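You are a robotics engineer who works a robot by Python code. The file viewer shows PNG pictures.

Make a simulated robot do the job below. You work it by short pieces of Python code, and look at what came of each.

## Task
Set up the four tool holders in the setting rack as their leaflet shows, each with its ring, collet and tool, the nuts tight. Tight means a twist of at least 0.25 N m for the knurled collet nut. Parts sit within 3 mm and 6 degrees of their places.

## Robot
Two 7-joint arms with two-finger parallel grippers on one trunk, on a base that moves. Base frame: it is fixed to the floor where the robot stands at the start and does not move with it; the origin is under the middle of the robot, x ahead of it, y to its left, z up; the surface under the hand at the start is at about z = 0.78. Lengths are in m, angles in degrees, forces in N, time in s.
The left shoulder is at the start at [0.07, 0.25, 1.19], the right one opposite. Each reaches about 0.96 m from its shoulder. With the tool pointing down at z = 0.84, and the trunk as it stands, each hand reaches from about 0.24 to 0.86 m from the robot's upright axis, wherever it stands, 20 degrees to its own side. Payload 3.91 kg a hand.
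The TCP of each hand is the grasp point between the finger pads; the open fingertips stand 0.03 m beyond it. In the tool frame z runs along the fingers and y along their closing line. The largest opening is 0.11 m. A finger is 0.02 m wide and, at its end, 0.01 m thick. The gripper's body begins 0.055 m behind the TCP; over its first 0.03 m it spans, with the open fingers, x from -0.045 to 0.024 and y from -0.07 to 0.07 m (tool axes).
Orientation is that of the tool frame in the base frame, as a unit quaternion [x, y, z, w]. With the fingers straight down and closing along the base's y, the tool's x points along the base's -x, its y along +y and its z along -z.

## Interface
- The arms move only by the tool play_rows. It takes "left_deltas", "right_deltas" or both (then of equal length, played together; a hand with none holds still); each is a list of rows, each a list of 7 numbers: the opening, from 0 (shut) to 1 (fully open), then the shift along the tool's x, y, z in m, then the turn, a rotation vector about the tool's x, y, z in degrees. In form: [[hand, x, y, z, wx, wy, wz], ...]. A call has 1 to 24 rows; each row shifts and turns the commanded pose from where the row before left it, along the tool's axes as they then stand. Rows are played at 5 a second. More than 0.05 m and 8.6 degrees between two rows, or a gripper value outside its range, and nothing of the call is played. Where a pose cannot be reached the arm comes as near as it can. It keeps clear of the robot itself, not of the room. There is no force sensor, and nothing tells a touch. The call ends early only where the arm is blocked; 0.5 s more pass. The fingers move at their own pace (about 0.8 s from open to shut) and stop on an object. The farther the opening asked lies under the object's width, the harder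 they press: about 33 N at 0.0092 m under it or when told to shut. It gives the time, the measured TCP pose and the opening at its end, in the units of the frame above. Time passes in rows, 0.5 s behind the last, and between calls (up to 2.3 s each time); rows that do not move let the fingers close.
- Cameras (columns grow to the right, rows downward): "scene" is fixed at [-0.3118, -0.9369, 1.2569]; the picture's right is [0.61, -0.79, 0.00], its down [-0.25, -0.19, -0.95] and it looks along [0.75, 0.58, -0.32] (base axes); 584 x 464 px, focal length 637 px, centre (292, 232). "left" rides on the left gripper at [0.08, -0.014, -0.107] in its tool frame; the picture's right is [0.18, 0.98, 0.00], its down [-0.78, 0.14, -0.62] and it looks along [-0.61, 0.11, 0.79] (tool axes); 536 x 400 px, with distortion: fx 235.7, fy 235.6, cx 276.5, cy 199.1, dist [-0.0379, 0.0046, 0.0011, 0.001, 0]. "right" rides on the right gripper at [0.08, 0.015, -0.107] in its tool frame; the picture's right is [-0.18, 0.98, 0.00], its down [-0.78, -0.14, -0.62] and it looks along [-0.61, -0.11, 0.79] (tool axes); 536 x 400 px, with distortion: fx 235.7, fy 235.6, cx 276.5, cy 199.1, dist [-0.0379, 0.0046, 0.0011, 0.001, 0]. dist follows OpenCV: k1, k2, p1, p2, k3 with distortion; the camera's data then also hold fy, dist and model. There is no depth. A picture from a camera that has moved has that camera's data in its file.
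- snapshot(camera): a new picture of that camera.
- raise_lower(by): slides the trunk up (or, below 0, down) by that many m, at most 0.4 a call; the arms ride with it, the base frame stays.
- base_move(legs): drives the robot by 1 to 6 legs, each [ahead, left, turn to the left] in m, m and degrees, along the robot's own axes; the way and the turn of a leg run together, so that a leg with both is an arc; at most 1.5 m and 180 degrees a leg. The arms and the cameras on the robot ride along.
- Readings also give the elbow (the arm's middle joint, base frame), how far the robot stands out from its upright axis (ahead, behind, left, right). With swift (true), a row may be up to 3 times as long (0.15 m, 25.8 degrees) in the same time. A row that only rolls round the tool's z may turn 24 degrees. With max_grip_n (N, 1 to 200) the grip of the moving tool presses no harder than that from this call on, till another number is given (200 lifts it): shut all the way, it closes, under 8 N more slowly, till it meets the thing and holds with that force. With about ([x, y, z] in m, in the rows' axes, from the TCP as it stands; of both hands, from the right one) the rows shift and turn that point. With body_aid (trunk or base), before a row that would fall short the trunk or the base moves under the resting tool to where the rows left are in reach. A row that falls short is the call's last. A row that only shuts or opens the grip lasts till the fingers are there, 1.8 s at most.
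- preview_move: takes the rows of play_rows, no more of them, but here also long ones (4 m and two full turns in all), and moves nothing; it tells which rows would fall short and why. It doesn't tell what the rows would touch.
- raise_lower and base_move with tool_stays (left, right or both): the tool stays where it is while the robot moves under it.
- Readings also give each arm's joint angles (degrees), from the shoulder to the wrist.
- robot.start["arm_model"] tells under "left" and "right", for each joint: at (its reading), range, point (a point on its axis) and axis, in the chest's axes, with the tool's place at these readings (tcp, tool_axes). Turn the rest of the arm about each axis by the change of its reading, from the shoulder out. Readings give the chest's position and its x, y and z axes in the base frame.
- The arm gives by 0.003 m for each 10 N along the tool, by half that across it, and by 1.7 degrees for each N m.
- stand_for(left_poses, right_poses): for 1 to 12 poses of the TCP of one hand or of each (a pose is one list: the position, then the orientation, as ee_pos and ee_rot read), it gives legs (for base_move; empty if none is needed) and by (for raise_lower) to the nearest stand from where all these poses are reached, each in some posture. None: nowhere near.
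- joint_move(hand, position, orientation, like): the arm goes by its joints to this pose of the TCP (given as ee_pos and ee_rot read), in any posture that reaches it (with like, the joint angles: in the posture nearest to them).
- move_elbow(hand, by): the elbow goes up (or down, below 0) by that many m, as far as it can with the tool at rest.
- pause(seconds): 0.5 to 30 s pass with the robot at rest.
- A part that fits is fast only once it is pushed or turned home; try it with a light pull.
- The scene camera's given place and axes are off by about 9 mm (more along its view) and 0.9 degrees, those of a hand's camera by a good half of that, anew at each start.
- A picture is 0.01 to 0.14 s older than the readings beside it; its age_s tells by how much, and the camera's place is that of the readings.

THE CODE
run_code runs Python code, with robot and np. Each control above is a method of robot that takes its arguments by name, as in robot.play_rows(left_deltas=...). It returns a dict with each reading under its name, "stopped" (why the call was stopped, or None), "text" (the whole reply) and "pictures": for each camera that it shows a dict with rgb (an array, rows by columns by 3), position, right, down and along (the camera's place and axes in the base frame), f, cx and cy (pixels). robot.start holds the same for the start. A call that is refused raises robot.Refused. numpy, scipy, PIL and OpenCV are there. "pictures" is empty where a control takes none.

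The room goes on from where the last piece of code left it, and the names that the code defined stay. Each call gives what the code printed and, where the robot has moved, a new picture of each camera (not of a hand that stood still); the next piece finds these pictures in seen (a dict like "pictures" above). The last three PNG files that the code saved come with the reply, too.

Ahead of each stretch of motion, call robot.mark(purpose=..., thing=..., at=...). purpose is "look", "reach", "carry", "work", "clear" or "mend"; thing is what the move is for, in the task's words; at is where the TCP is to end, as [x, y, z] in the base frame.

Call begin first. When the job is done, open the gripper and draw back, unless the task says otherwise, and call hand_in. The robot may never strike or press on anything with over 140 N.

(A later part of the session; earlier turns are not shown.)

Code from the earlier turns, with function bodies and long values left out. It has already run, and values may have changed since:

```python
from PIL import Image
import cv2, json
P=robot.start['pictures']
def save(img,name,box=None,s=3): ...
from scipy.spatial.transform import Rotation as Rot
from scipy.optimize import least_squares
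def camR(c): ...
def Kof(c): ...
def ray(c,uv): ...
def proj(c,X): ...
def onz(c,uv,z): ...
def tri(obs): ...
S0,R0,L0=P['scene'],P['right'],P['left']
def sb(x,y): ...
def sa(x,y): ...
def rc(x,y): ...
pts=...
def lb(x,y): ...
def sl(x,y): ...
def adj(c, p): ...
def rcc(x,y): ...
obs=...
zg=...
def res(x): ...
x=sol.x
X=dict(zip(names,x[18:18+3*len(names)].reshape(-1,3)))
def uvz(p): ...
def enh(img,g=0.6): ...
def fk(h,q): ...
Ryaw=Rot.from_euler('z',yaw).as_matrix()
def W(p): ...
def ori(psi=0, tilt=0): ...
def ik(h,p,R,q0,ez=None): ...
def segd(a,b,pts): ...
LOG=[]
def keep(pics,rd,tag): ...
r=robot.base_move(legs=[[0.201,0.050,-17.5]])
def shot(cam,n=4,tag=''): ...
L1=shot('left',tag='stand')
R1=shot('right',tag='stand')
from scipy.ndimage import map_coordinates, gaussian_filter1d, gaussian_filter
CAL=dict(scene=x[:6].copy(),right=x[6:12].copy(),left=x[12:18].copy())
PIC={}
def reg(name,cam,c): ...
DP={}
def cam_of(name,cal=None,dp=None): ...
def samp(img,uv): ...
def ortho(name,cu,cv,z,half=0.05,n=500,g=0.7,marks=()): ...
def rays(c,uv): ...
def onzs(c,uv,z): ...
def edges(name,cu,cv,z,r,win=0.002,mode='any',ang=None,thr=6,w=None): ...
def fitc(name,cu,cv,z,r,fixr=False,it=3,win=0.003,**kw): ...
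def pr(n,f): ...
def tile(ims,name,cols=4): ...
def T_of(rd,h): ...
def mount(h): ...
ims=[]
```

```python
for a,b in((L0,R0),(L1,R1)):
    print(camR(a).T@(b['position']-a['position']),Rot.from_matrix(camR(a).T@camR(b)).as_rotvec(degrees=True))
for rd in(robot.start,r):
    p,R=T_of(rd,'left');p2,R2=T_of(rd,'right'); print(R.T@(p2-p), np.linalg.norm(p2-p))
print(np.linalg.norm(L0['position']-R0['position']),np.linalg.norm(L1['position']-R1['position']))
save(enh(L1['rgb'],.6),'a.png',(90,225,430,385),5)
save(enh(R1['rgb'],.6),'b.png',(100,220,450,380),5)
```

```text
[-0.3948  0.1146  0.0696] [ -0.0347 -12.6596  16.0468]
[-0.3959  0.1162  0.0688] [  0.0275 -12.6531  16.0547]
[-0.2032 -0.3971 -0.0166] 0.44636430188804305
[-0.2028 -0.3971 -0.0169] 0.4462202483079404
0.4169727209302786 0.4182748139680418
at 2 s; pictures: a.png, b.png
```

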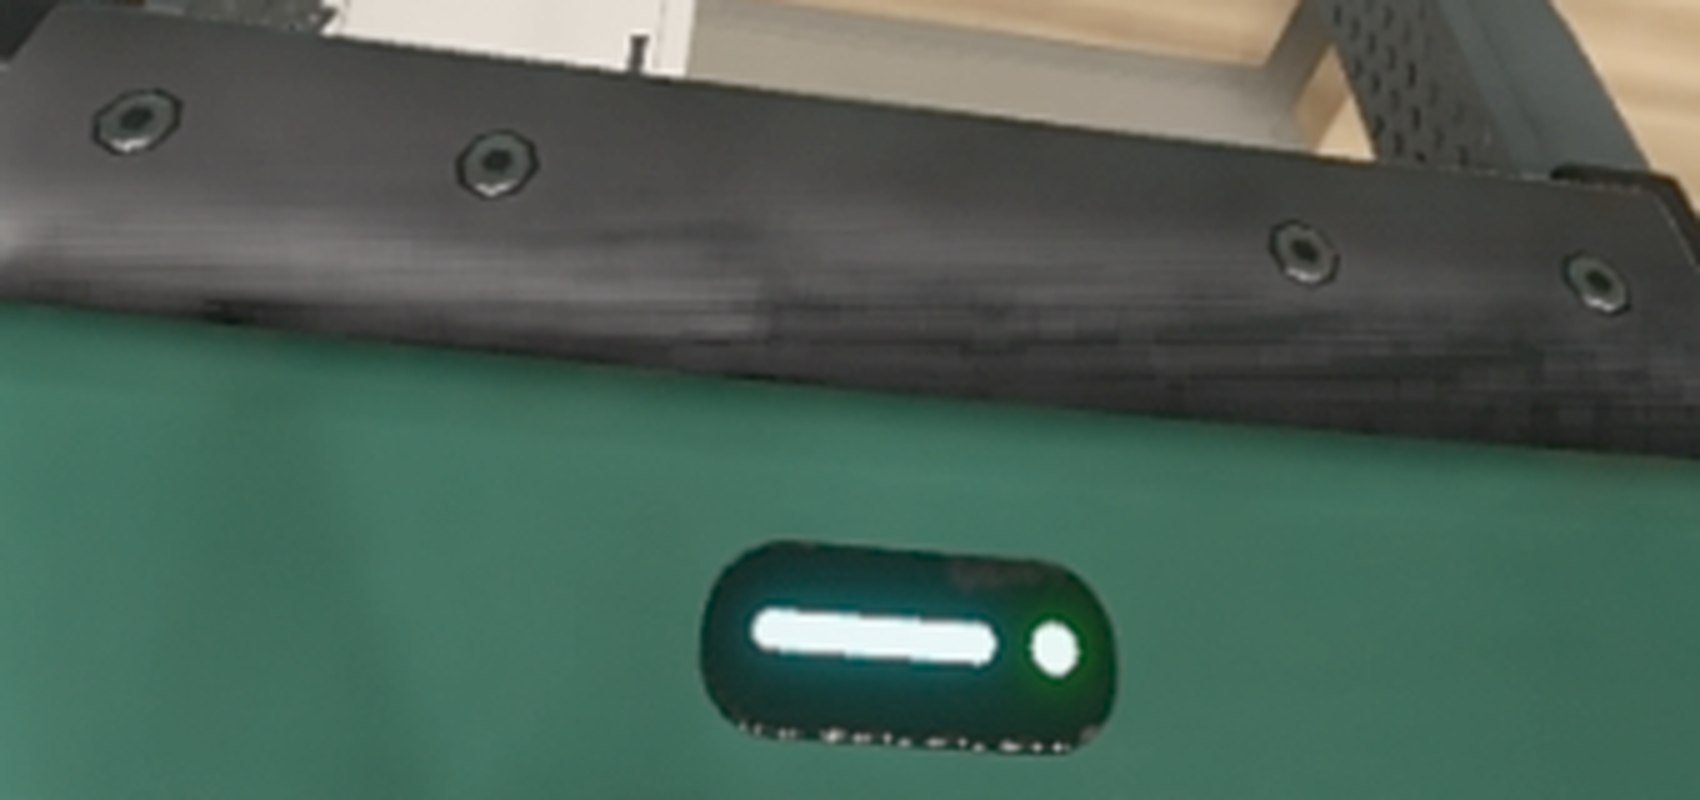

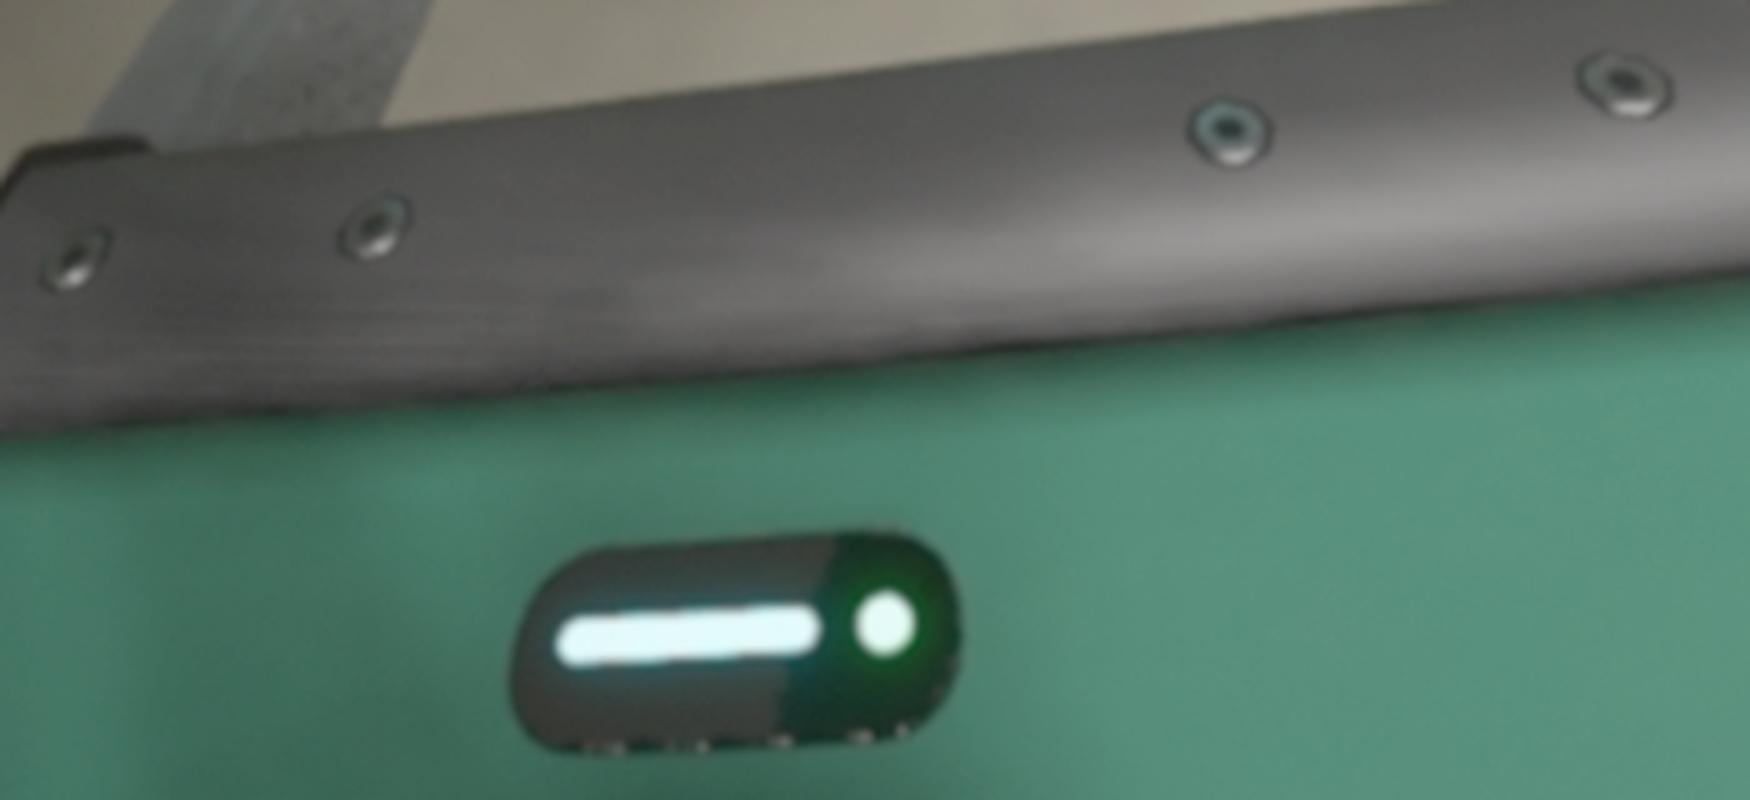

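```python
def mount(h):
    s=1 if h=='left' else -1
    R=np.array([[0.1778*s,0.9841,0.0],[-0.7755,0.1401*s,-0.6156],[-0.6058,0.1095*s,0.788]]).T
    U,_,Vt=np.linalg.svd(R)
    return np.array([0.0803,-0.0155*s,-0.1073]),U@Vt
def toolcam(h,cal=None):
    t,R=mount(h); cc=dict(L1 if h=='left' else R1); cc['position']=t; cc['right'],cc['down'],cc['along']=R.T
    return adj(cc,CAL[h] if cal is None else cal)
def t9(o,x,y): return (o[0]+x/9-.5,o[1]+y/9-.5)
def t5(o,x,y): return (o[0]+x/5-.5,o[1]+y/5-.5)
TOOLOBS=[('left',('f',1,-1),t9((136,126),437,165)),('left',('f',-1,-1),t9((136,126),449,395)),('left',('f',1,1),t9((327,155),226,149)),('left',('f',-1,1),t9((327,155),139,345)),
('right',('f',1,-1),t9((145,155),410,84)),('right',('f',-1,-1),t9((145,155),504,292)),('right',('f',1,1),t9((336,126),241,90)),('right',('f',-1,1),t9((336,126),237,343)),
('left',('s',1,-1),t5((90,225),137,121)),('left',('s',0,-1),t5((90,225),497,162)),('left',('s',0,1),t5((90,225),1304,253)),('left',('s',1,1),t5((90,225),1597,284)),
('right',('s',1,-1),t5((100,220),76,259)),('right',('s',0,-1),t5((100,220),376,227)),('right',('s',0,1),t5((100,220),1230,131)),('right',('s',1,1),t5((100,220),1625,85)),
('left',('led',0,0),t5((90,225),1054,648)),('right',('led',0,0),t5((100,220),885,623))]
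V={}; PRI={}
def var(k,val,prior=None):
    if k not in V: V[k]=np.atleast_1d(np.array(val,float))
    if prior is not None: PRI[k]=(np.atleast_1d(np.array(val,float)),np.array(prior,float))
var('fin',[0.01,0.03],[0.0007,0.0007]); var('scr',[0.024,-0.06,0.025,0.048]); var('led',[0.03,0.005,-0.09],[0.02,0.02,0.02])
for k in CAL: var('cal_'+k,CAL[k]); PRI['cal_'+k]=(np.zeros(6),np.array([.007]*3+[.011]*3)*(1 if k=='scene' else .5))
CIRC=[]; PTS=[]
def addc(pic,f,axis,zn,rn,sig=0.35,n=24):
    if f is None: return
    e=f['e']; e=e[np.linspace(0,len(e)-1,min(n,len(e))).astype(int)]
    var('a_'+axis,[f['u'],f['v']]); var('z_'+zn,f['z']); var('r_'+rn,f['r'])
    CIRC[:]=[q for q in CIRC if not(q[0]==pic and q[2:5]==(axis,zn,rn))]
    CIRC.append((pic,e,axis,zn,rn,sig))
def addp(pic,uv,axis,zn,init,sig=0.7):
    var('a_'+axis,init[:2]); var('z_'+zn,init[2]); PTS.append((pic,np.array(uv,float),axis,zn,sig))
PSIG={}
def solve(verbose=True,free=None):
    pics=sorted({q[0] for q in CIRC}|{q[0] for q in PTS})
    for p in pics:
        if PIC[p][0]!='scene':
            var('dp_'+p,np.zeros(6)); PRI['dp_'+p]=(np.zeros(6),PSIG.get(p,np.array([.0005]*3+[.0012]*3)))
    keys=list(V) if free is None else [k for k in V if k in free]
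    off=np.cumsum([0]+[len(V[k]) for k in keys]); sl_={k:slice(off[i],off[i+1]) for i,k in enumerate(keys)}
    blocks=[]
    def camf(p,g): return cam_of(p,g('cal_'+PIC[p][0]),g('dp_'+p) if PIC[p][0]!='scene' else np.zeros(6))
    def mk_pic(p):
        cs=[q for q in CIRC if q[0]==p]; ps=[q for q in PTS if q[0]==p]
        c0=PIC[p][1]; d=c0.get('dist',None)
        und=[np.c_[cv2.undistortPoints(q[1].reshape(-1,1,2),Kof(c0),None if d is None else np.array(d))[:,0],np.ones(len(q[1]))] for q in cs]
        dep={'cal_'+PIC[p][0],'dp_'+p}|{s for q in cs for s in('a_'+q[2],'z_'+q[3],'r_'+q[4])}|{s for q in ps for s in('a_'+q[2],'z_'+q[3])}
        def f(g):
            c=camf(p,g); R=camR(c); o=c['position']; out=[]
            for q,n_ in zip(cs,und):
                v=n_@R.T; t=(g('z_'+q[3])[0]-o[2])/v[:,2]; D=o[:2]+v[:,:2]*t[:,None]-g('a_'+q[2]); rho=np.linalg.norm(D,axis=1); nn=D/rho[:,None]
                # gradient of rho per pixel
                gx=t*((nn@R[:2,0])-(nn*v[:,:2]).sum(1)*R[2,0]/v[:,2]); gy=t*((nn@R[:2,1])-(nn*v[:,:2]).sum(1)*R[2,1]/v[:,2])
                out.append((rho-g('r_'+q[4])[0])/np.hypot(gx,gy)*c['f']/q[5])
            for q in ps: out.append((proj(c,[*g('a_'+q[2]),g('z_'+q[3])[0]])[0]-q[1])/q[4])
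            return np.concatenate(out)
        return f,dep,p
    blocks=[mk_pic(p) for p in pics]
    def ftool(g):
        out=[]; tc={h:toolcam(h,g('cal_'+h)) for h in('left','right')}
        for h,(k,a,b),uv in TOOLOBS:
            Xt={'f':lambda:[a*g('fin')[0],b*0.055,g('fin')[1]],'s':lambda:[g('scr')[0],b*g('scr')[2+a],g('scr')[1]],'led':lambda:g('led')}[k]()
            out.append((proj(tc[h],Xt)[0]-uv)/0.4)
        return np.concatenate(out)
    blocks.append((ftool,{'cal_left','cal_right','fin','scr','led'},'tool'))
    for k,(m,s) in PRI.items():
        if k in V: blocks.append(((lambda g,k=k,m=m,s=s:(g(k)-m)/s),{k},'prior'))
    blocks=[b for b in blocks if b[1]&set(keys)]
    xv=np.concatenate([V[k] for k in keys])
    for it in range(12):
        Hh=np.eye(len(xv))*1e-2; bb=np.zeros(len(xv)); rep={}
        for f,dep,nm in blocks:
            g=lambda k:xv[sl_[k]] if k in sl_ else V[k]
            r0=f(g); idx=np.concatenate([np.arange(len(xv))[sl_[k]] for k in dep if k in sl_]); J=np.zeros((len(r0),len(idx)))
            for j,i in enumerate(idx):
                xv[i]+=1e-6; J[:,j]=(f(g)-r0)/1e-6; xv[i]-=1e-6
            w=np.ones(len(r0)) if nm=='prior' else 1/(1+(r0/1.5)**2)**(0.5 if it<3 else 1)
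            Hh[np.ix_(idx,idx)]+=J.T@(J*w[:,None]); bb[idx]+=J.T@(w*r0)
            if nm!='prior': rep[nm]=round(float(np.median(np.abs(r0))),2)
        dx=np.linalg.solve(Hh,-bb); xv+=dx
        if it>3 and np.abs(dx).max()<2e-5: break
    sd=np.sqrt(np.diag(np.linalg.inv(Hh)))
    global SD
    SD={k:sd[sl_[k]] for k in keys}
    for k in keys: V[k]=xv[sl_[k]].copy()
    for k in CAL: CAL[k]=V['cal_'+k]
    for p in pics:
        if 'dp_'+p in V: DP[p]=V['dp_'+p]
    if verbose: print('median residuals',rep)
def show(*pre):
    for k in V:
        if k.startswith(pre): print(k,V[k],'+-',(SD.get(k,0*V[k])*1000).round(1))
# rough points of the first fit
for n,c_,uv in obs:
    if n in('reamer','drill'): addp(c_+'0',uv,n,n,uvz(X[n]),1.0)
    elif n not in('h1','h2','h3','h4','hFR','hold_fr'): addp(c_+'0',uv,n,zg.get(n,n),uvz(X[n]),1.0)
PRI['z_tab']=(np.array([0.78]),np.array([0.005]))
for n,v in dict(h1=.331,h2=.2405,h3=.150,h4=.060).items():
    for p in('L1','R0','L0'):
        if (n,p) in(('h1','L0'),('h4','L0')): continue
        addc(p,fitc(p,0.591,v,0.8794,0.0225,win=0.004),n,'rack','hole')
    addp('S0',pts[n][0],n,'rack',[0.591,v,.8794])
for n,(u_,v_),s_ in(('FR',(.5507,.5217),sa(293,203)),('FL',(.5512,.6127),sa(212,166)),('BR',(.6412,.5211),sa(493,172)),('BL',(.6415,.6116),sa(405,144))):
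    addc('L1',fitc('L1',u_,v_,0.938,0.018,mode='ridge'),n,'hold','rim'); addp('S0',s_,n,'hold',[u_,v_,.938])
f=fitc('L0',.5475,.5171,0.938,0.018,mode='ridge',ang=range(60,300,6),win=.004);pr('FR L0',f); addc('L0',f,'FR','hold','rim')
f=fitc('R0',.6365,.523,0.938,0.018,mode='ridge',win=.004);pr('BR R0',f); addc('R0',f,'BR','hold','rim')
addp('R1',(535-(1527/3.5-.5),399-(215+152/3.5-.5)),'reamer','reamer',[0,0,0]); addp('R1',(535-(1291/3.5-.5),399-(215+205/3.5-.5)),'drill','drill',[0,0,0])
addp('R1',(535-(1350/3.5-.5),399-(215+9/3.5-.5)),'tBR','tab',[0,0,0],1.0)
addp('R1',(535-(1075/3.5-.5),399-(215+595/3.5-.5)),'leafBR','tab',[0,0,0],1.0)
addp('L1',(535-(280+1342/6-.5),399-(140+1024/6-.5)),'leafBR','tab',[0,0,0],0.7)
addp('R1',(535-(1059/3.5-.5),399-(215+54/3.5-.5)),'leafTR','leafTR',[.835,-.025,1.044]); addp('S0',sl(1042,236),'leafTR','leafTR',[0,0,0])
for n,uv in(('sFRt',(275+242/7-.5,15+82/7-.5)),('sFL',(275+1137/7-.5,15+311/7-.5)),('sBRt',(275+66/7-.5,15+892/7-.5))): addp('L1',uv,n,'st',[0,0,0])
addp('L1',(275+202/7-.5,15+72/7-.5),'sFR','tab',[0,0,0])
solve(); show('cal','fin','scr','led','a_','z_','r_','dp')
```

```text
FR L0 0.5495 0.5180 z 0.9380 r 0.0181 n 34 rms 0.28
BR R0 0.6391 0.5245 z 0.9380 r 0.0190 n 41 rms 0.22
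median residuals {'L0': 0.24, 'L1': 0.25, 'R0': 0.31, 'R1': 0.21, 'S0': 0.25, 'tool': 0.21}
fin [0.0094 0.0298] +- [0.1 0.7]
scr [ 0.0226 -0.0628  0.0247  0.045 ] +- [0.6 0.8 0.3 0.5]
led [ 0.0241  0.0064 -0.0864] +- [0.8 0.1 0.8]
cal_scene [ 0.0063  0.0028 -0.0047  0.0141  0.0017  0.0032] +- [3.6 4.1 4.  3.1 2.6 2.8]
cal_right [ 0.0014  0.0035  0.0059  0.0001 -0.01   -0.0014] +- [0.3 0.5 0.6 2.4 1.7 1.1]
cal_left [ 0.0061 -0.0012  0.001  -0.0037  0.0009 -0.0021] +- [0.2 0.5 0.6 2.3 1.2 1. ]
a_gring [ 0.5416 -0.2353] +- [1.6 1.9]
z_ring [0.7859] +- [1.7]
a_rcol [ 0.5627 -0.1545] +- [1.5 1.8]
z_col [0.8164] +- [1.6]
a_gcol [ 0.5191 -0.0693] +- [1.4 1.7]
a_nutA [ 0.584  -0.0826] +- [1.5 1.8]
z_nut [0.8095] +- [1.7]
a_nutB [ 0.6261 -0.2241] +- [1.7 1.9]
a_bcol [ 0.7153 -0.2781] +- [1.9 2. ]
a_rring [ 0.7419 -0.2008] +- [2. 2.]
a_bring [ 0.7206 -0.0954] +- [2. 2.]
a_nutC [ 0.9163 -0.2635] +- [2.7 2.3]
a_reamer [ 0.8279 -0.2652] +- [1.5 1.9]
z_reamer [0.9163] +- [1.9]
a_drill [ 0.8271 -0.1424] +- [1.4 1.5]
z_drill [0.9116] +- [2.1]
a_c1 [0.5523 0.014 ] +- [1.4 1.5]
z_rack [0.8754] +- [1.1]
a_c2 [0.6417 0.0131] +- [1.5 1.6]
a_c3 [0.5526 0.3826] +- [1.4 1.7]
a_c4 [0.6426 0.3838] +- [1.8 2. ]
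a_sFR [0.5126 0.4742] +- [1.2 1.2]
z_tab [0.7785] +- [1.6]
a_sFL [0.5131 0.6647] +- [1.2 1.6]
z_st [0.8738] +- [1.7]
a_sFRt [0.5127 0.4736] +- [1. 1.]
a_sBRt [0.6826 0.4743] +- [1.5 1.3]
a_leafBR [ 0.7011 -0.0256] +- [1.3 1.3]
a_blk1t [ 0.8087 -0.2859] +- [2.2 2.1]
z_blk1t [0.8058] +- [2.2]
a_tFL [0.4671 0.7183] +- [2.4 3.2]
a_tBR [ 0.9941 -0.3273] +- [2.4 2.2]
a_h1 [0.5975 0.3331] +- [0.7 0.5]
r_hole [0.0228] +- [0.1]
a_h2 [0.5974 0.243 ] +- [0.7 0.4]
a_h3 [0.5974 0.1527] +- [0.7 0.5]
a_h4 [0.5975 0.0624] +- [0.7 0.6]
a_FR [0.5529 0.5236] +- [0.7 0.6]
z_hold [0.9374] +- [1.1]
r_rim [0.0181] +- [0.1]
a_FL [0.553  0.6141] +- [0.8 0.8]
a_BR [0.6431 0.5235] +- [0.8 0.6]
a_BL [0.643  0.6136] +- [0.9 0.8]
a_leafTR [ 0.8527 -0.0171] +- [1.4 1.1]
z_leafTR [1.0404] +- [1.9]
dp_L0 [ 0.0002  0.0002 -0.0003 -0.0003 -0.      0.0001] +- [0.5 0.5 0.4 1.1 1.  0.9]
dp_L1 [-0.0003 -0.0003 -0.0002  0.0006 -0.0007 -0.0007] +- [0.4 0.4 0.4 1.1 1.  0.9]
dp_R0 [ 0.0003  0.0003  0.0006 -0.0007 -0.0004 -0.0001] +- [0.4 0.4 0.4 1.  1.  1. ]
dp_R1 [-0.0001 -0.0001 -0.0001  0.0002 -0.0004 -0.    ] +- [0.5 0.5 0.5 1.1 1.1 1.2]
at 2 s; pictures: none, as the robot has not moved
```

```python
from scipy.spatial.transform import Slerp
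def meas(rd,h):
    p,R=T_of(rd,h); return Ryaw.T@p,Ryaw.T@R
def campose_tcp(c,h):
    t,Rm=mount(h); Rc=camR(c);U,_,Vt=np.linalg.svd(Rc); Rt=(U@Vt)@Rm.T
    return Ryaw.T@(c['position']-Rt@t),Ryaw.T@Rt
def avgpose(L,w=None):
    return np.average([a for a,b in L],0,weights=w),Rot.from_matrix(np.array([b for a,b in L])).mean(w).as_matrix()
CMD={h:avgpose([meas(r,h),campose_tcp(c,h)]) for h,c in(('left',L1),('right',R1))}
GR={'left':1.0,'right':1.0}; LAST=r
def plan(h,wps,acc=0.02):
    """wps: dicts p,R,g(opening m or None),v(max step a row),b(corner radius). gives poses, one a row"""
    P_=[CMD[h][0]];R_=[CMD[h][1]];G=[GR[h]];Vv=[None];B=[0]
    for w in wps:
        P_.append(np.array(w.get('p',P_[-1]),float));R_.append(w.get('R',R_[-1]));G.append(G[-1] if w.get('g') is None else min(1,w['g']/0.11));Vv.append(w.get('v',0.045));B.append(w.get('b',0.0))
    n=len(P_);P_=np.array(P_); sl=Slerp(np.arange(n),Rot.from_matrix(np.array(R_)))
    s=np.linspace(0,n-1,200*(n-1)+1); pos=np.stack([np.interp(s,np.arange(n),P_[:,k]) for k in range(3)],1)
    Ls=np.linalg.norm(np.diff(P_,axis=0),axis=1)
    for i in range(1,n-1):
        if B[i]>0 and Ls[i-1]>1e-6 and Ls[i]>1e-6:
            a=min(B[i]/Ls[i-1],0.5 if (i>1 and B[i-1]>0) else 1);b=min(B[i]/Ls[i],0.5 if (i<n-2 and B[i+1]>0) else 1)
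            A=P_[i]+(P_[i-1]-P_[i])*a;Bq=P_[i]+(P_[i+1]-P_[i])*b
            m=(s>=i-a)&(s<=i+b); t=np.where(s[m]<i,0.5*(s[m]-i+a)/a,0.5+0.5*(s[m]-i)/b)[:,None]
            pos[m]=(1-t)**2*A+2*t*(1-t)*P_[i]+t*t*Bq
    rots=sl(s); dr=(rots[:-1].inv()*rots[1:]).magnitude()
    ds=np.maximum(np.linalg.norm(np.diff(pos,axis=0),axis=1),np.degrees(dr)*0.045/8.0)+1e-9
    vl=np.array([Vv[min(n-1,int(q)+1)] for q in (s[:-1]+s[1:])/2]); v=np.minimum(np.r_[0,vl],np.r_[vl,0]); v[0]=min(vl[0],acc*0.3); v[-1]=min(vl[-1],acc*0.15)
    for i in range(len(ds)): v[i+1]=min(v[i+1],np.sqrt(v[i]**2+2*acc*ds[i]))
    for i in range(len(ds)-1,-1,-1): v[i]=min(v[i],np.sqrt(v[i+1]**2+2*acc*ds[i]))
    T=np.r_[0,np.cumsum(ds/((v[:-1]+v[1:])/2))]; N=max(1,int(np.ceil(T[-1]-1e-6)))
    sq=np.interp(np.arange(1,N+1)/N*T[-1],T,s)
    return [(np.array([np.interp(q,s,pos[:,k]) for k in range(3)]),sl(min(q,n-1)).as_matrix(),float(np.interp(q,np.arange(n),G))) for q in sq]
def torows(h,poses,start=None):
    p,R=CMD[h] if start is None else start; rows=[]
    for q,Q,g in poses:
        rows.append([float(g),*map(float,R.T@(q-p)),*map(float,Rot.from_matrix(R.T@Q).as_rotvec(degrees=True))]); p,R=q,Q
    return rows
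def hold(poses,g,n=1,h=None):
    q,Q=(poses[-1][:2] if poses else CMD[h]); return poses+[(q,Q,min(1,g/0.11))]*n
HIST=[]
def report(h,rd):
    p,R=meas(rd,h); e=p-CMD[h][0]; er=Rot.from_matrix(R@CMD[h][1].T).as_rotvec(degrees=True)
    print(h,'t %.1f'%rd['time'],'at',p,'err mm',(e*1000).round(1),'deg',er.round(2),'width',rd[h+'_gripper_width'],'q',rd[h+'_joint angles'],'elbow',(Ryaw.T@rd[h+'_elbow']).round(2),'STOPPED: '+str(rd['stopped']) if rd['stopped'] else '')
    HIST.append((h,CMD[h],p,R,rd['time']))
def play(h,poses,**kw):
    global LAST
    assert len(poses)<=24,len(poses)
    rd=robot.play_rows(**{h+'_deltas':torows(h,poses)},**kw); LAST=rd
    CMD[h]=poses[-1][:2]; GR[h]=poses[-1][2]; report(h,rd)
    if rd['stopped']: print(rd['text']); raise RuntimeError('stopped')
    return rd
def mark(purpose,thing,p): robot.mark(purpose=purpose,thing=thing,at=[round(float(a),4) for a in W(p)])
def look(h,name,n=3):
    c=shot(h,n,name); c['tcp_meas']=meas(LAST,h); c['tcp_cmd']=CMD[h]; c['tcp_cam']=campose_tcp(c,h)
    print(name,'camera-derived TCP minus command, mm',((c['tcp_cam'][0]-CMD[h][0])*1000).round(1),Rot.from_matrix(c['tcp_cam'][1]@CMD[h][1].T).as_rotvec(degrees=True).round(2))
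    # the picture's pose: mean of the two readings
    p,R=avgpose([c['tcp_meas'],c['tcp_cam']]); t,Rm=mount(h)
    c['position']=Ryaw@(p+R@t); c['right'],c['down'],c['along']=(Ryaw@R@Rm).T; c['tcp']=(p,R)
    reg(name,h,c); return c
print(CMD)
tgt=np.array([*V['a_FR'],1.0])
ps=plan('left',[dict(p=tgt+[0,0,0.03],R=ori(0),g=0.066,b=0.03),dict(p=tgt)])
print(len(ps)); 
mark('reach','tool holder',[*V['a_FR'],0.932])
rd=play('left',ps); print(rd['pictures'].keys()); print(rd['text'])
c=look('left','L2')
save(enh(c['rgb'],.7),'a.png',None,2.5)
```

```text
{'left': (array([0.594 , 0.441 , 1.1543]), array([[-1.    , -0.0043, -0.0006],
       [-0.0043,  1.    , -0.0005],
       [ 0.0006, -0.0005, -1.    ]])), 'right': (array([0.7982, 0.0449, 1.1715]), array([[-1.    , -0.0058, -0.0016],
       [-0.0058,  1.    , -0.0024],
       [ 0.0016, -0.0024, -1.    ]]))}
6
left t 4.5 at [0.5523 0.5208 1.0031] err mm [-0.6 -2.8  3.1] deg [0.11 0.02 0.18] width 0.0662 q [64.7, 94.5, -64.9, 132.6, 91.1, -88.6, 38.4] elbow [0.25 0.73 1.2 ] 
dict_keys([])
time: 4.5
left_ee_pos: [0.6843, 0.3286, 1.0031]
left_ee_rot: [0.152, 0.988, 0.001, 0.0]
left_gripper_width: 0.0662
left_joint angles: [64.7, 94.5, -64.9, 132.6, 91.1, -88.6, 38.4]
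left_elbow: [0.459, 0.6228, 1.2027]
right_ee_pos: [0.7745, -0.1996, 1.1712]
right_ee_rot: [0.151, 0.989, -0.001, -0.001]
right_gripper_width: 0.1095
right_joint angles: [90.9, 15.9, -64.9, 83.6, 87.9, -115.3, 67.4]
right_elbow: [0.5402, -0.4448, 1.2055]
left joints allow a turn about the tool's z of: [210.0, -130.0]
trunk travel left (down, up): [-0.625, 0.315]
robot x, y, heading: [0.2039, 0.0148, -17.3]
stands out: [0.663, 0.29, 0.726, 0.423]
chest position: [0.2082, 0.0203, 1.1888]
chest axes: [[0.9543, -0.2987, -0.0032], [0.2987, 0.9544, -0.0015], [0.0035, 0.0005, 1.0]]
L2 camera-derived TCP minus command, mm [-0.6 -1.1  1.9] [0.17 0.18 0.16]
at 5 s; pictures: scene, left, a.png
```

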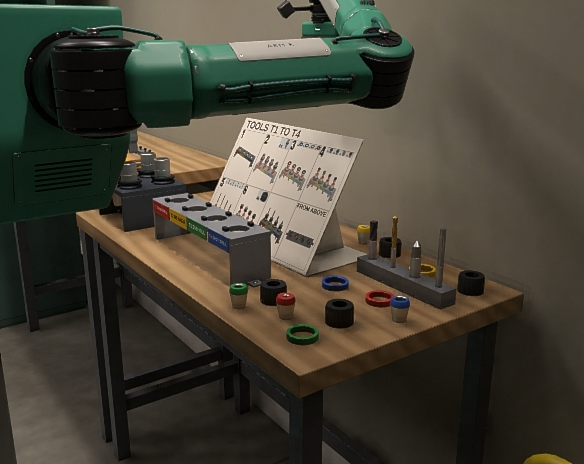

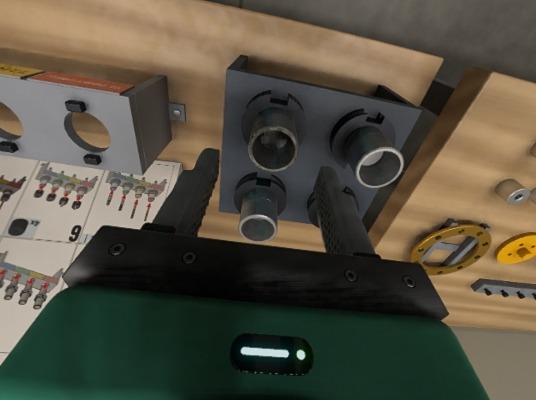

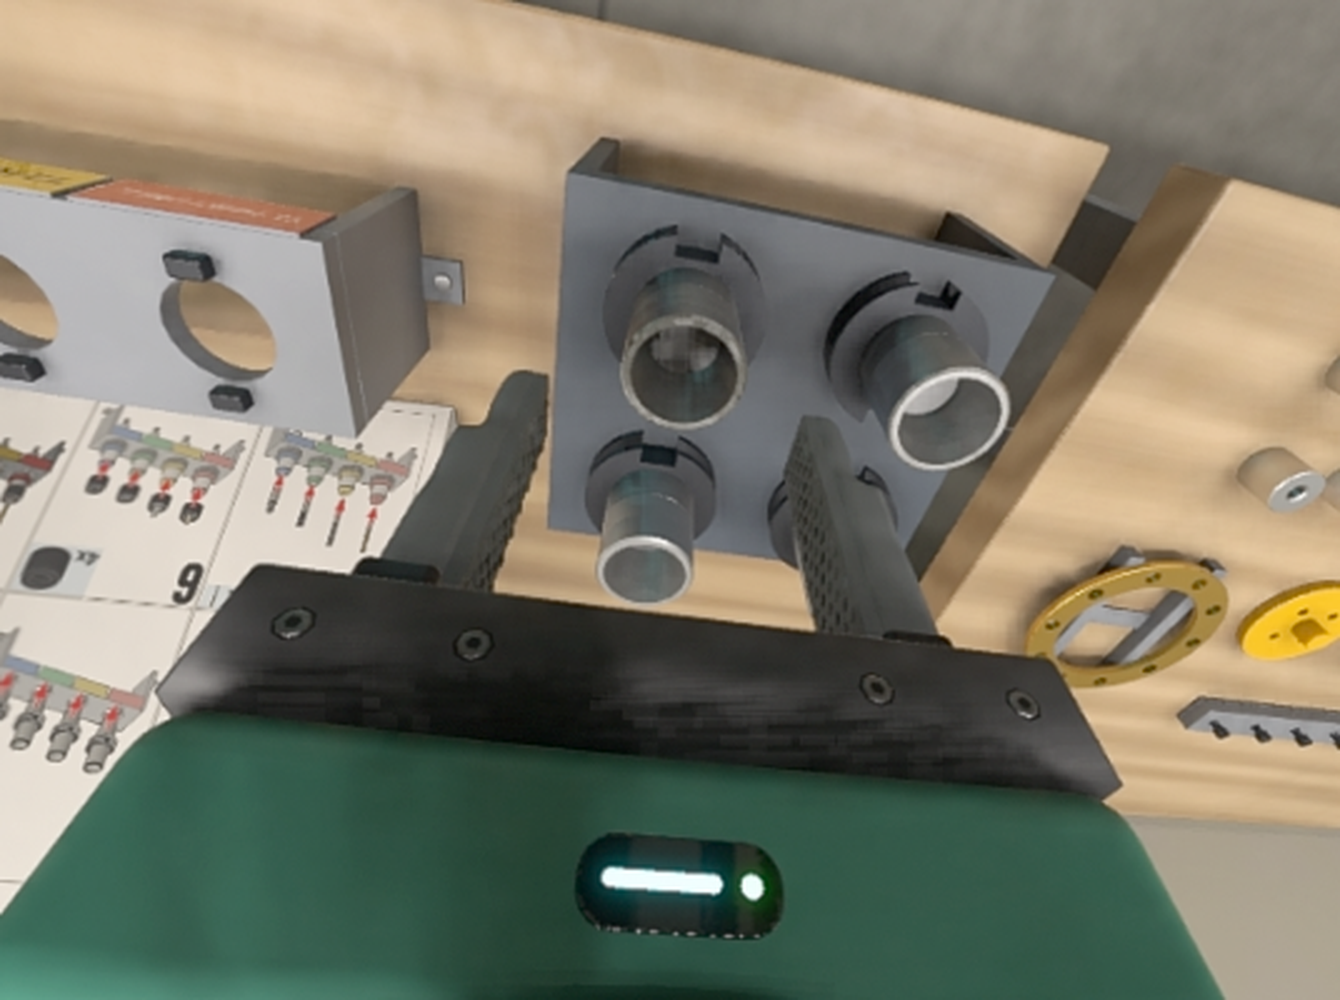

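```python
print(campose_tcp(seen['left'],'left')[0]-CMD['left'][0])
for e in range(3):
    q=robot.snapshot(camera='left'); print(q['text'][:300]); print(campose_tcp(q['pictures']['left'],'left')[0]-CMD['left'][0])
pv=robot.preview_move(left_deltas=[[0.6,0,0,0.01,0,0,0]]); print(pv)
```

```text
[-0.0006 -0.0011  0.0019]
taken
[-0.0006 -0.0011  0.0019]
taken
[-0.0006 -0.0011  0.0019]
taken
[-0.0006 -0.0011  0.0019]
{'stopped': None, 'text': 'every row is in reach', 'every row is in reach': '', 'pictures': {}}
at 5 s; pictures: scene
```

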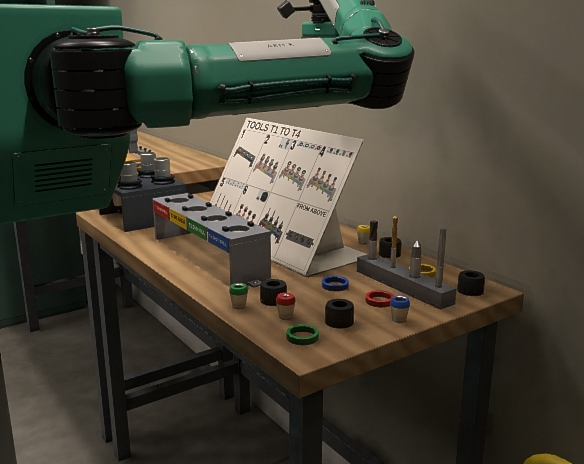

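```python
def z_(n): return float(V['z_'+n][0])
def r_(n): return float(V['r_'+n][0])
for n in('FR','FL','BR'):
    f=fitc('L2',*V['a_'+n],z_('hold'),0.018,mode='ridge',win=0.002); pr(n,f); addc('L2',f,n,'hold','rim',sig=0.5)
f=fitc('L2',*V['a_h1'],z_('rack'),0.0227,win=.003);pr('h1',f);addc('L2',f,'h1','rack','hole')
f=fitc('L2',*V['a_h2'],z_('rack'),0.0227,win=.003);pr('h2',f);addc('L2',f,'h2','rack','hole')
for n,uv in(('sFRt',(568,172)),('sFL',(1057,270)),('sBRt',(548,527))): addp('L2',np.array(uv)/2.5-.5,n,'st',[0,0,0])
addp('L2',np.array((1108,146))/2.5-.5,'tFL','tab',[0,0,0],1);addp('L2',np.array((603,139))/2.5-.5,'sFR','tab',[0,0,0],1)
addp('L2',np.array((302,235))/2.5-.5,'c3','rack',[0,0,0],1);addp('L2',np.array((358,435))/2.5-.5,'c4','rack',[0,0,0],1)
solve(); show('cal','a_h','a_F','a_B','z_','r_','dp')
ims=[]
for n in('FR','FL','BR'):
    im=ortho('L2',*V['a_'+n],z_('st')+0.0165,half=0.04,n=560,g=.5,marks=[(*V['a_'+n],0.0317),(*V['a_'+n],0.02)])
    for dv in(-0.008,0,0.008): cv2.line(im,(int(280-dv*7000),420),(int(280-dv*7000),559),(0,255,0),1)
    ims.append(im)
im=ortho('L2',*V['a_h1'],z_('rack')+0.007,half=0.04,n=560,g=.5)
for dv in(-0.008,0,0.008): cv2.line(im,(int(280-dv*7000),0),(int(280-dv*7000),559),(0,255,0),1)
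tile(ims+[im],'a.png',2)
```

```text
FR 0.5547 0.5248 z 0.9374 r 0.0183 n 45 rms 0.17
FL 0.5550 0.6159 z 0.9374 r 0.0182 n 60 rms 0.08
BR 0.6452 0.5244 z 0.9374 r 0.0184 n 36 rms 0.20
h1 0.5987 0.3333 z 0.8754 r 0.0229 n 54 rms 0.16
h2 0.5987 0.2429 z 0.8754 r 0.0228 n 26 rms 0.16
median residuals {'L0': 0.24, 'L1': 0.28, 'L2': 0.26, 'R0': 0.34, 'R1': 0.2, 'S0': 0.25, 'tool': 0.2}
cal_scene [ 0.0054  0.0027 -0.0045  0.0144  0.0026  0.0033] +- [3.5 4.  3.9 3.  2.5 2.8]
cal_right [ 0.0015  0.0031  0.0058 -0.0025 -0.0102 -0.0007] +- [0.3 0.5 0.6 2.1 1.6 1.1]
cal_left [ 0.0061 -0.0016  0.0009 -0.0066  0.001  -0.002 ] +- [0.2 0.5 0.6 1.8 1.1 1. ]
z_ring [0.786] +- [1.6]
z_col [0.8164] +- [1.5]
z_nut [0.8096] +- [1.6]
z_reamer [0.9165] +- [1.8]
z_drill [0.9119] +- [2.]
z_rack [0.8758] +- [0.9]
z_tab [0.7785] +- [1.4]
z_st [0.874] +- [1.4]
z_blk1t [0.8059] +- [2.2]
a_h1 [0.5984 0.3336] +- [0.5 0.4]
r_hole [0.0228] +- [0.]
a_h2 [0.5983 0.2435] +- [0.6 0.4]
a_h3 [0.5982 0.1532] +- [0.6 0.5]
a_h4 [0.5982 0.063 ] +- [0.6 0.6]
a_FR [0.5539 0.5242] +- [0.5 0.4]
z_hold [0.9379] +- [0.9]
r_rim [0.0181] +- [0.1]
a_FL [0.5541 0.6147] +- [0.5 0.6]
a_BR [0.6441 0.5239] +- [0.6 0.5]
a_BL [0.6442 0.6142] +- [0.7 0.6]
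z_leafTR [1.0408] +- [1.9]
dp_L0 [ 0.0003  0.0002 -0.0003 -0.0005  0.0001  0.0003] +- [0.4 0.4 0.4 1.  0.9 0.8]
dp_L1 [-0.0001  0.0003 -0.0005  0.0005 -0.0011  0.0003] +- [0.4 0.4 0.4 1.  0.9 0.8]
dp_R0 [ 0.0004  0.0003  0.0006 -0.0008 -0.0002  0.0001] +- [0.4 0.4 0.4 1.  1.  1. ]
dp_R1 [-0.0001 -0.0001 -0.0001  0.0002 -0.0003 -0.    ] +- [0.5 0.5 0.5 1.1 1.1 1.2]
dp_L2 [-0.0005 -0.0007  0.0002  0.0002  0.0003 -0.0009] +- [0.4 0.4 0.4 1.  0.9 0.8]
at 5 s; pictures: a.png
```

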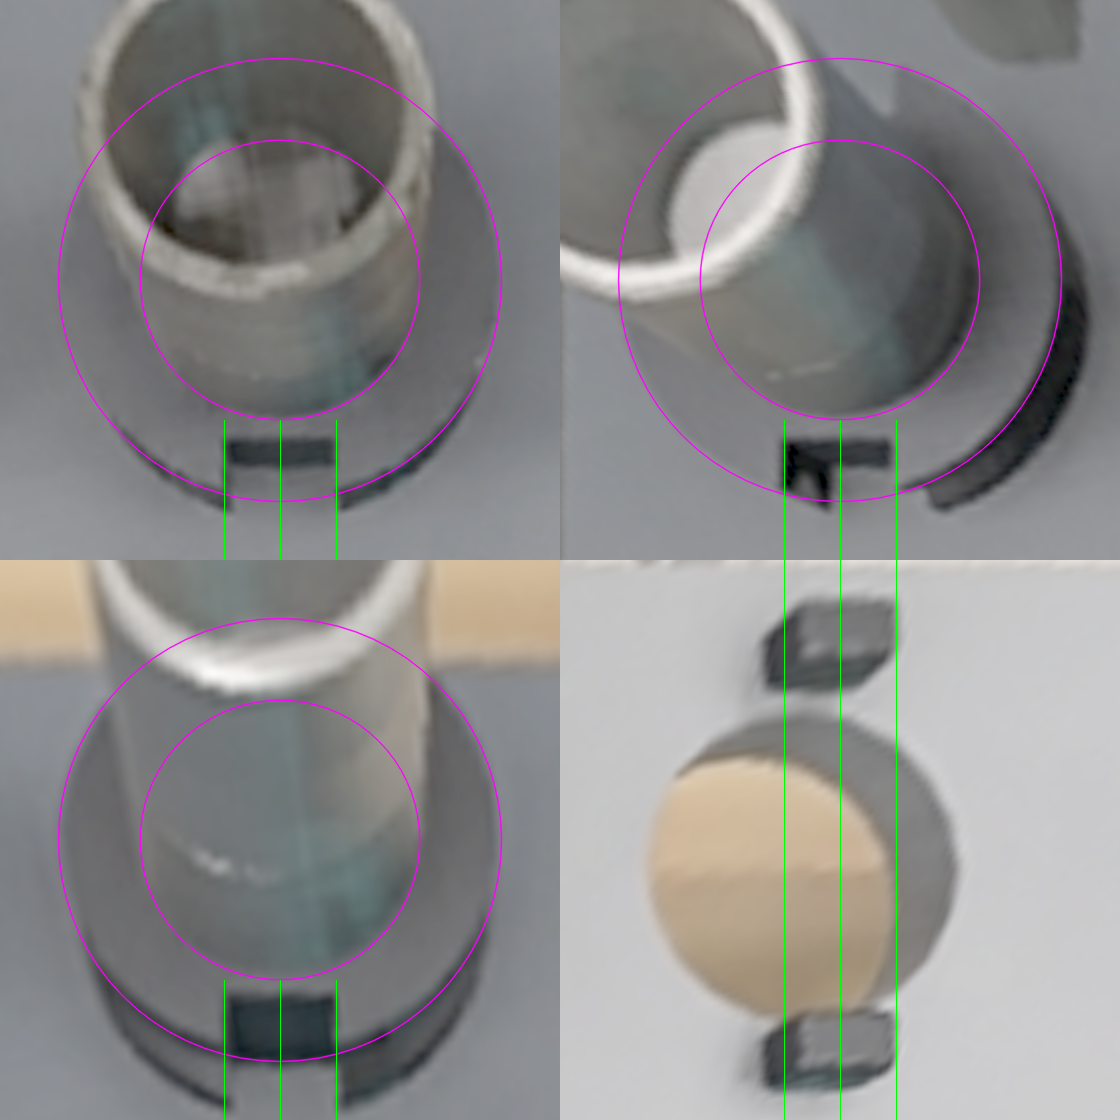

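```python
def rebase(h,d): CMD[h]=(CMD[h][0]+np.array(d),CMD[h][1])
rebase('left',[-0.0007,-0.0016,0.0018])
g=np.array([*V['a_FR'],0.932])
ps=plan('left',[dict(p=g+[0,0,0.035],g=0.06,b=0.01),dict(p=g,v=0.02,g=0.052)])
ps=hold(ps,0.052,1); ps=hold(ps,0.028,1); print(len(ps))
rd=play('left',ps)
c=look('left','L3')
save(enh(c['rgb'],.7),'a.png',(130,60,430,290),4)
```

```text
6
left t 6.2 at [0.5536 0.5235 0.9326] err mm [-0.3 -0.6  0.6] deg [-0.37  0.17 -0.27] width 0.0401 q [57.6, 93.6, -70.8, 131.0, 82.7, -78.6, 38.0] elbow [0.25 0.73 1.2 ] 
L3 camera-derived TCP minus command, mm [ 0.  -0.3  0.2] [-0.18  0.05 -0.19]
at 6 s; pictures: scene, left, a.png
```

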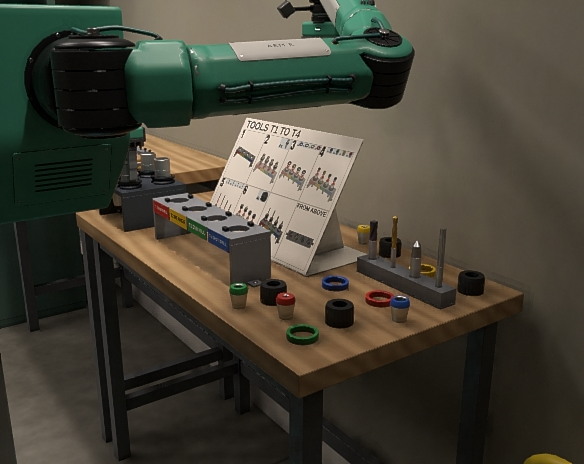

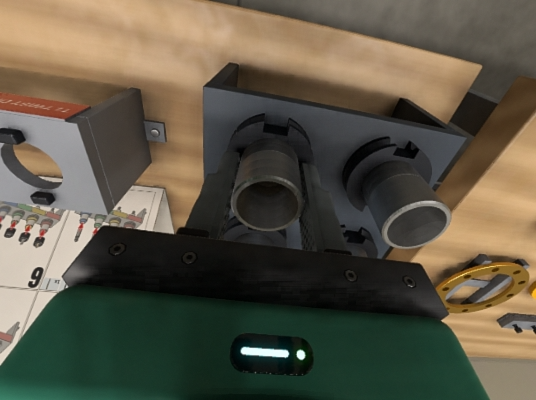

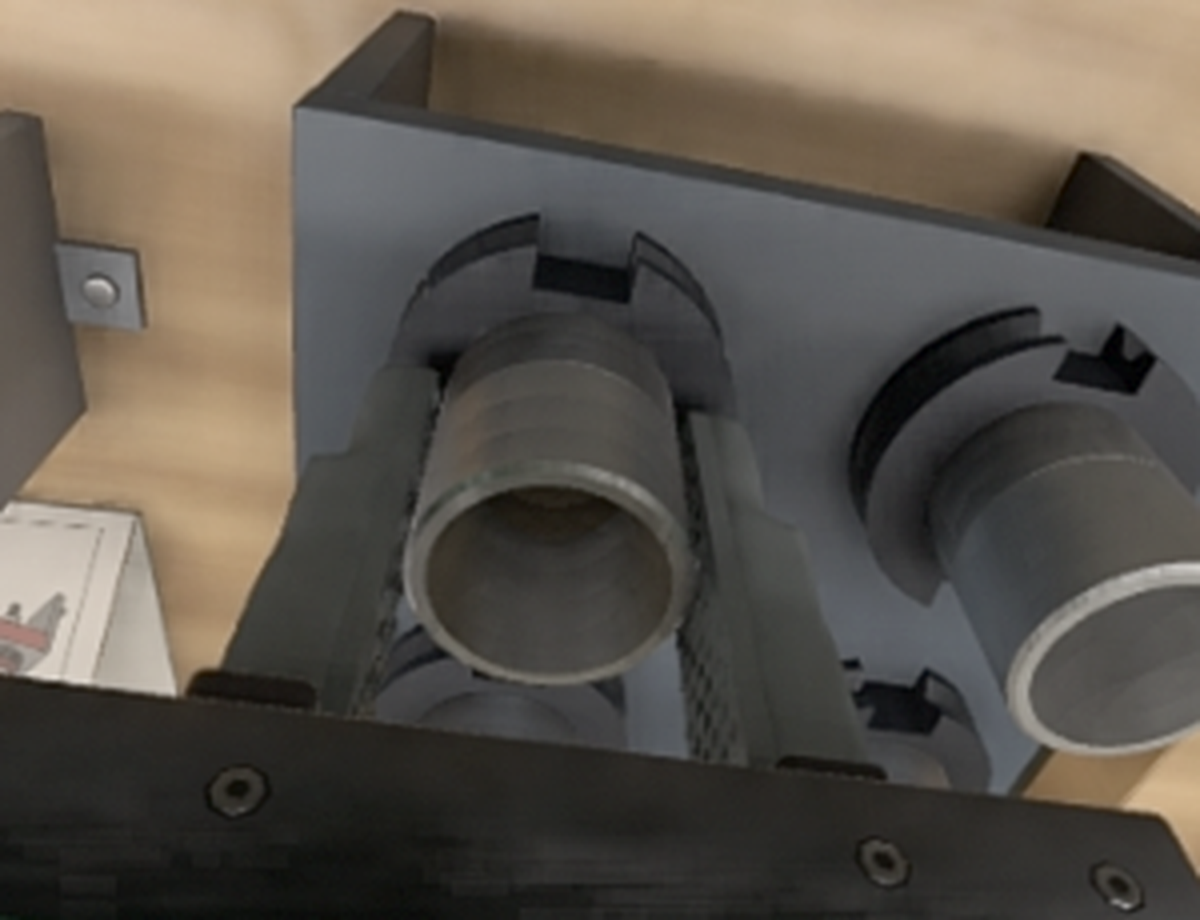

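```python
def inhand(name,z,r,uv0=(0,0),**kw):
    """circle in the tool frame (x,y at tool z)"""
    h,c=PIC[name]; tc=toolcam(h); tc['rgb']=c['rgb']
    PIC['_t']=('_tool',tc); return fitc('_t',uv0[0],uv0[1],z,r,**kw)
_cam_of=cam_of
def cam_of(name,cal=None,dp=None):
    return PIC[name][1] if PIC[name][0]=='_tool' else _cam_of(name,cal,dp)
f=inhand('L3',-0.0055,0.0165,mode='rise',win=0.0015);pr('inner',f)
f=fitc('L3',*V['a_FL'],z_('hold'),0.018,mode='ridge',win=0.002); pr('FL',f)
f=fitc('L3',*V['a_FL'],z_('hold'),0.0165,mode='rise',win=0.0015); pr('FL in',f)
f=fitc('L3',*V['a_h1'],z_('rack'),0.0227,win=.003);pr('h1',f)
def play2(pl,pr_,**kw):
    global LAST
    n=max(len(pl),len(pr_)); pl=pl+[pl[-1]]*(n-len(pl)); pr_=pr_+[pr_[-1]]*(n-len(pr_)); assert n<=24
    rd=robot.play_rows(left_deltas=torows('left',pl),right_deltas=torows('right',pr_),**kw); LAST=rd
    for h,ps in(('left',pl),('right',pr_)): CMD[h]=ps[-1][:2]; GR[h]=ps[-1][2]; report(h,rd)
    if rd['stopped']: print(rd['text']); raise RuntimeError('stopped')
    return rd
p0=CMD['left'][0]; t=V['a_h4']
pl=plan('left',[dict(p=p0+[0,0,0.03],v=0.025),dict(p=[*p0[:2],1.058],b=0.022),dict(p=[*t,1.058],b=0.025),dict(p=[*t,1.02],v=0.025)])
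pr_=plan('right',[dict(p=[0.75,-0.19,1.17],R=ori(0),b=0.1),dict(p=[*V['a_rring'],1.02],g=0.075)])
print(len(pl),len(pr_)); print(np.array([q[0] for q in pl]))
print(robot.preview_move(left_deltas=torows('left',pl),right_deltas=torows('right',pr_+[pr_[-1]]*(len(pl)-len(pr_))))['text'])
```

```text
inner -0.0021 0.0002 z -0.0055 r 0.0172 n 60 rms 0.10
FL 0.5551 0.6160 z 0.9379 r 0.0193 n 37 rms 0.23
FL in 0.5559 0.6149 z 0.9379 r 0.0171 n 60 rms 0.09
h1 0.6001 0.3318 z 0.8758 r 0.0229 n 42 rms 0.18
16 10
[[0.5539 0.5242 0.9479]
 [0.5539 0.5242 0.9747]
 [0.5539 0.5242 1.0164]
 [0.555  0.5124 1.0564]
 [0.5593 0.4679 1.058 ]
 [0.5636 0.4232 1.058 ]
 [0.5679 0.3786 1.058 ]
 [0.5721 0.3339 1.058 ]
 [0.5764 0.2892 1.058 ]
 [0.5807 0.2445 1.058 ]
 [0.585  0.1998 1.058 ]
 [0.5893 0.1551 1.058 ]
 [0.5936 0.1104 1.058 ]
 [0.5972 0.073  1.0547]
 [0.5982 0.063  1.0329]
 [0.5982 0.063  1.02  ]]
every row is in reach
at 6 s; pictures: scene
```

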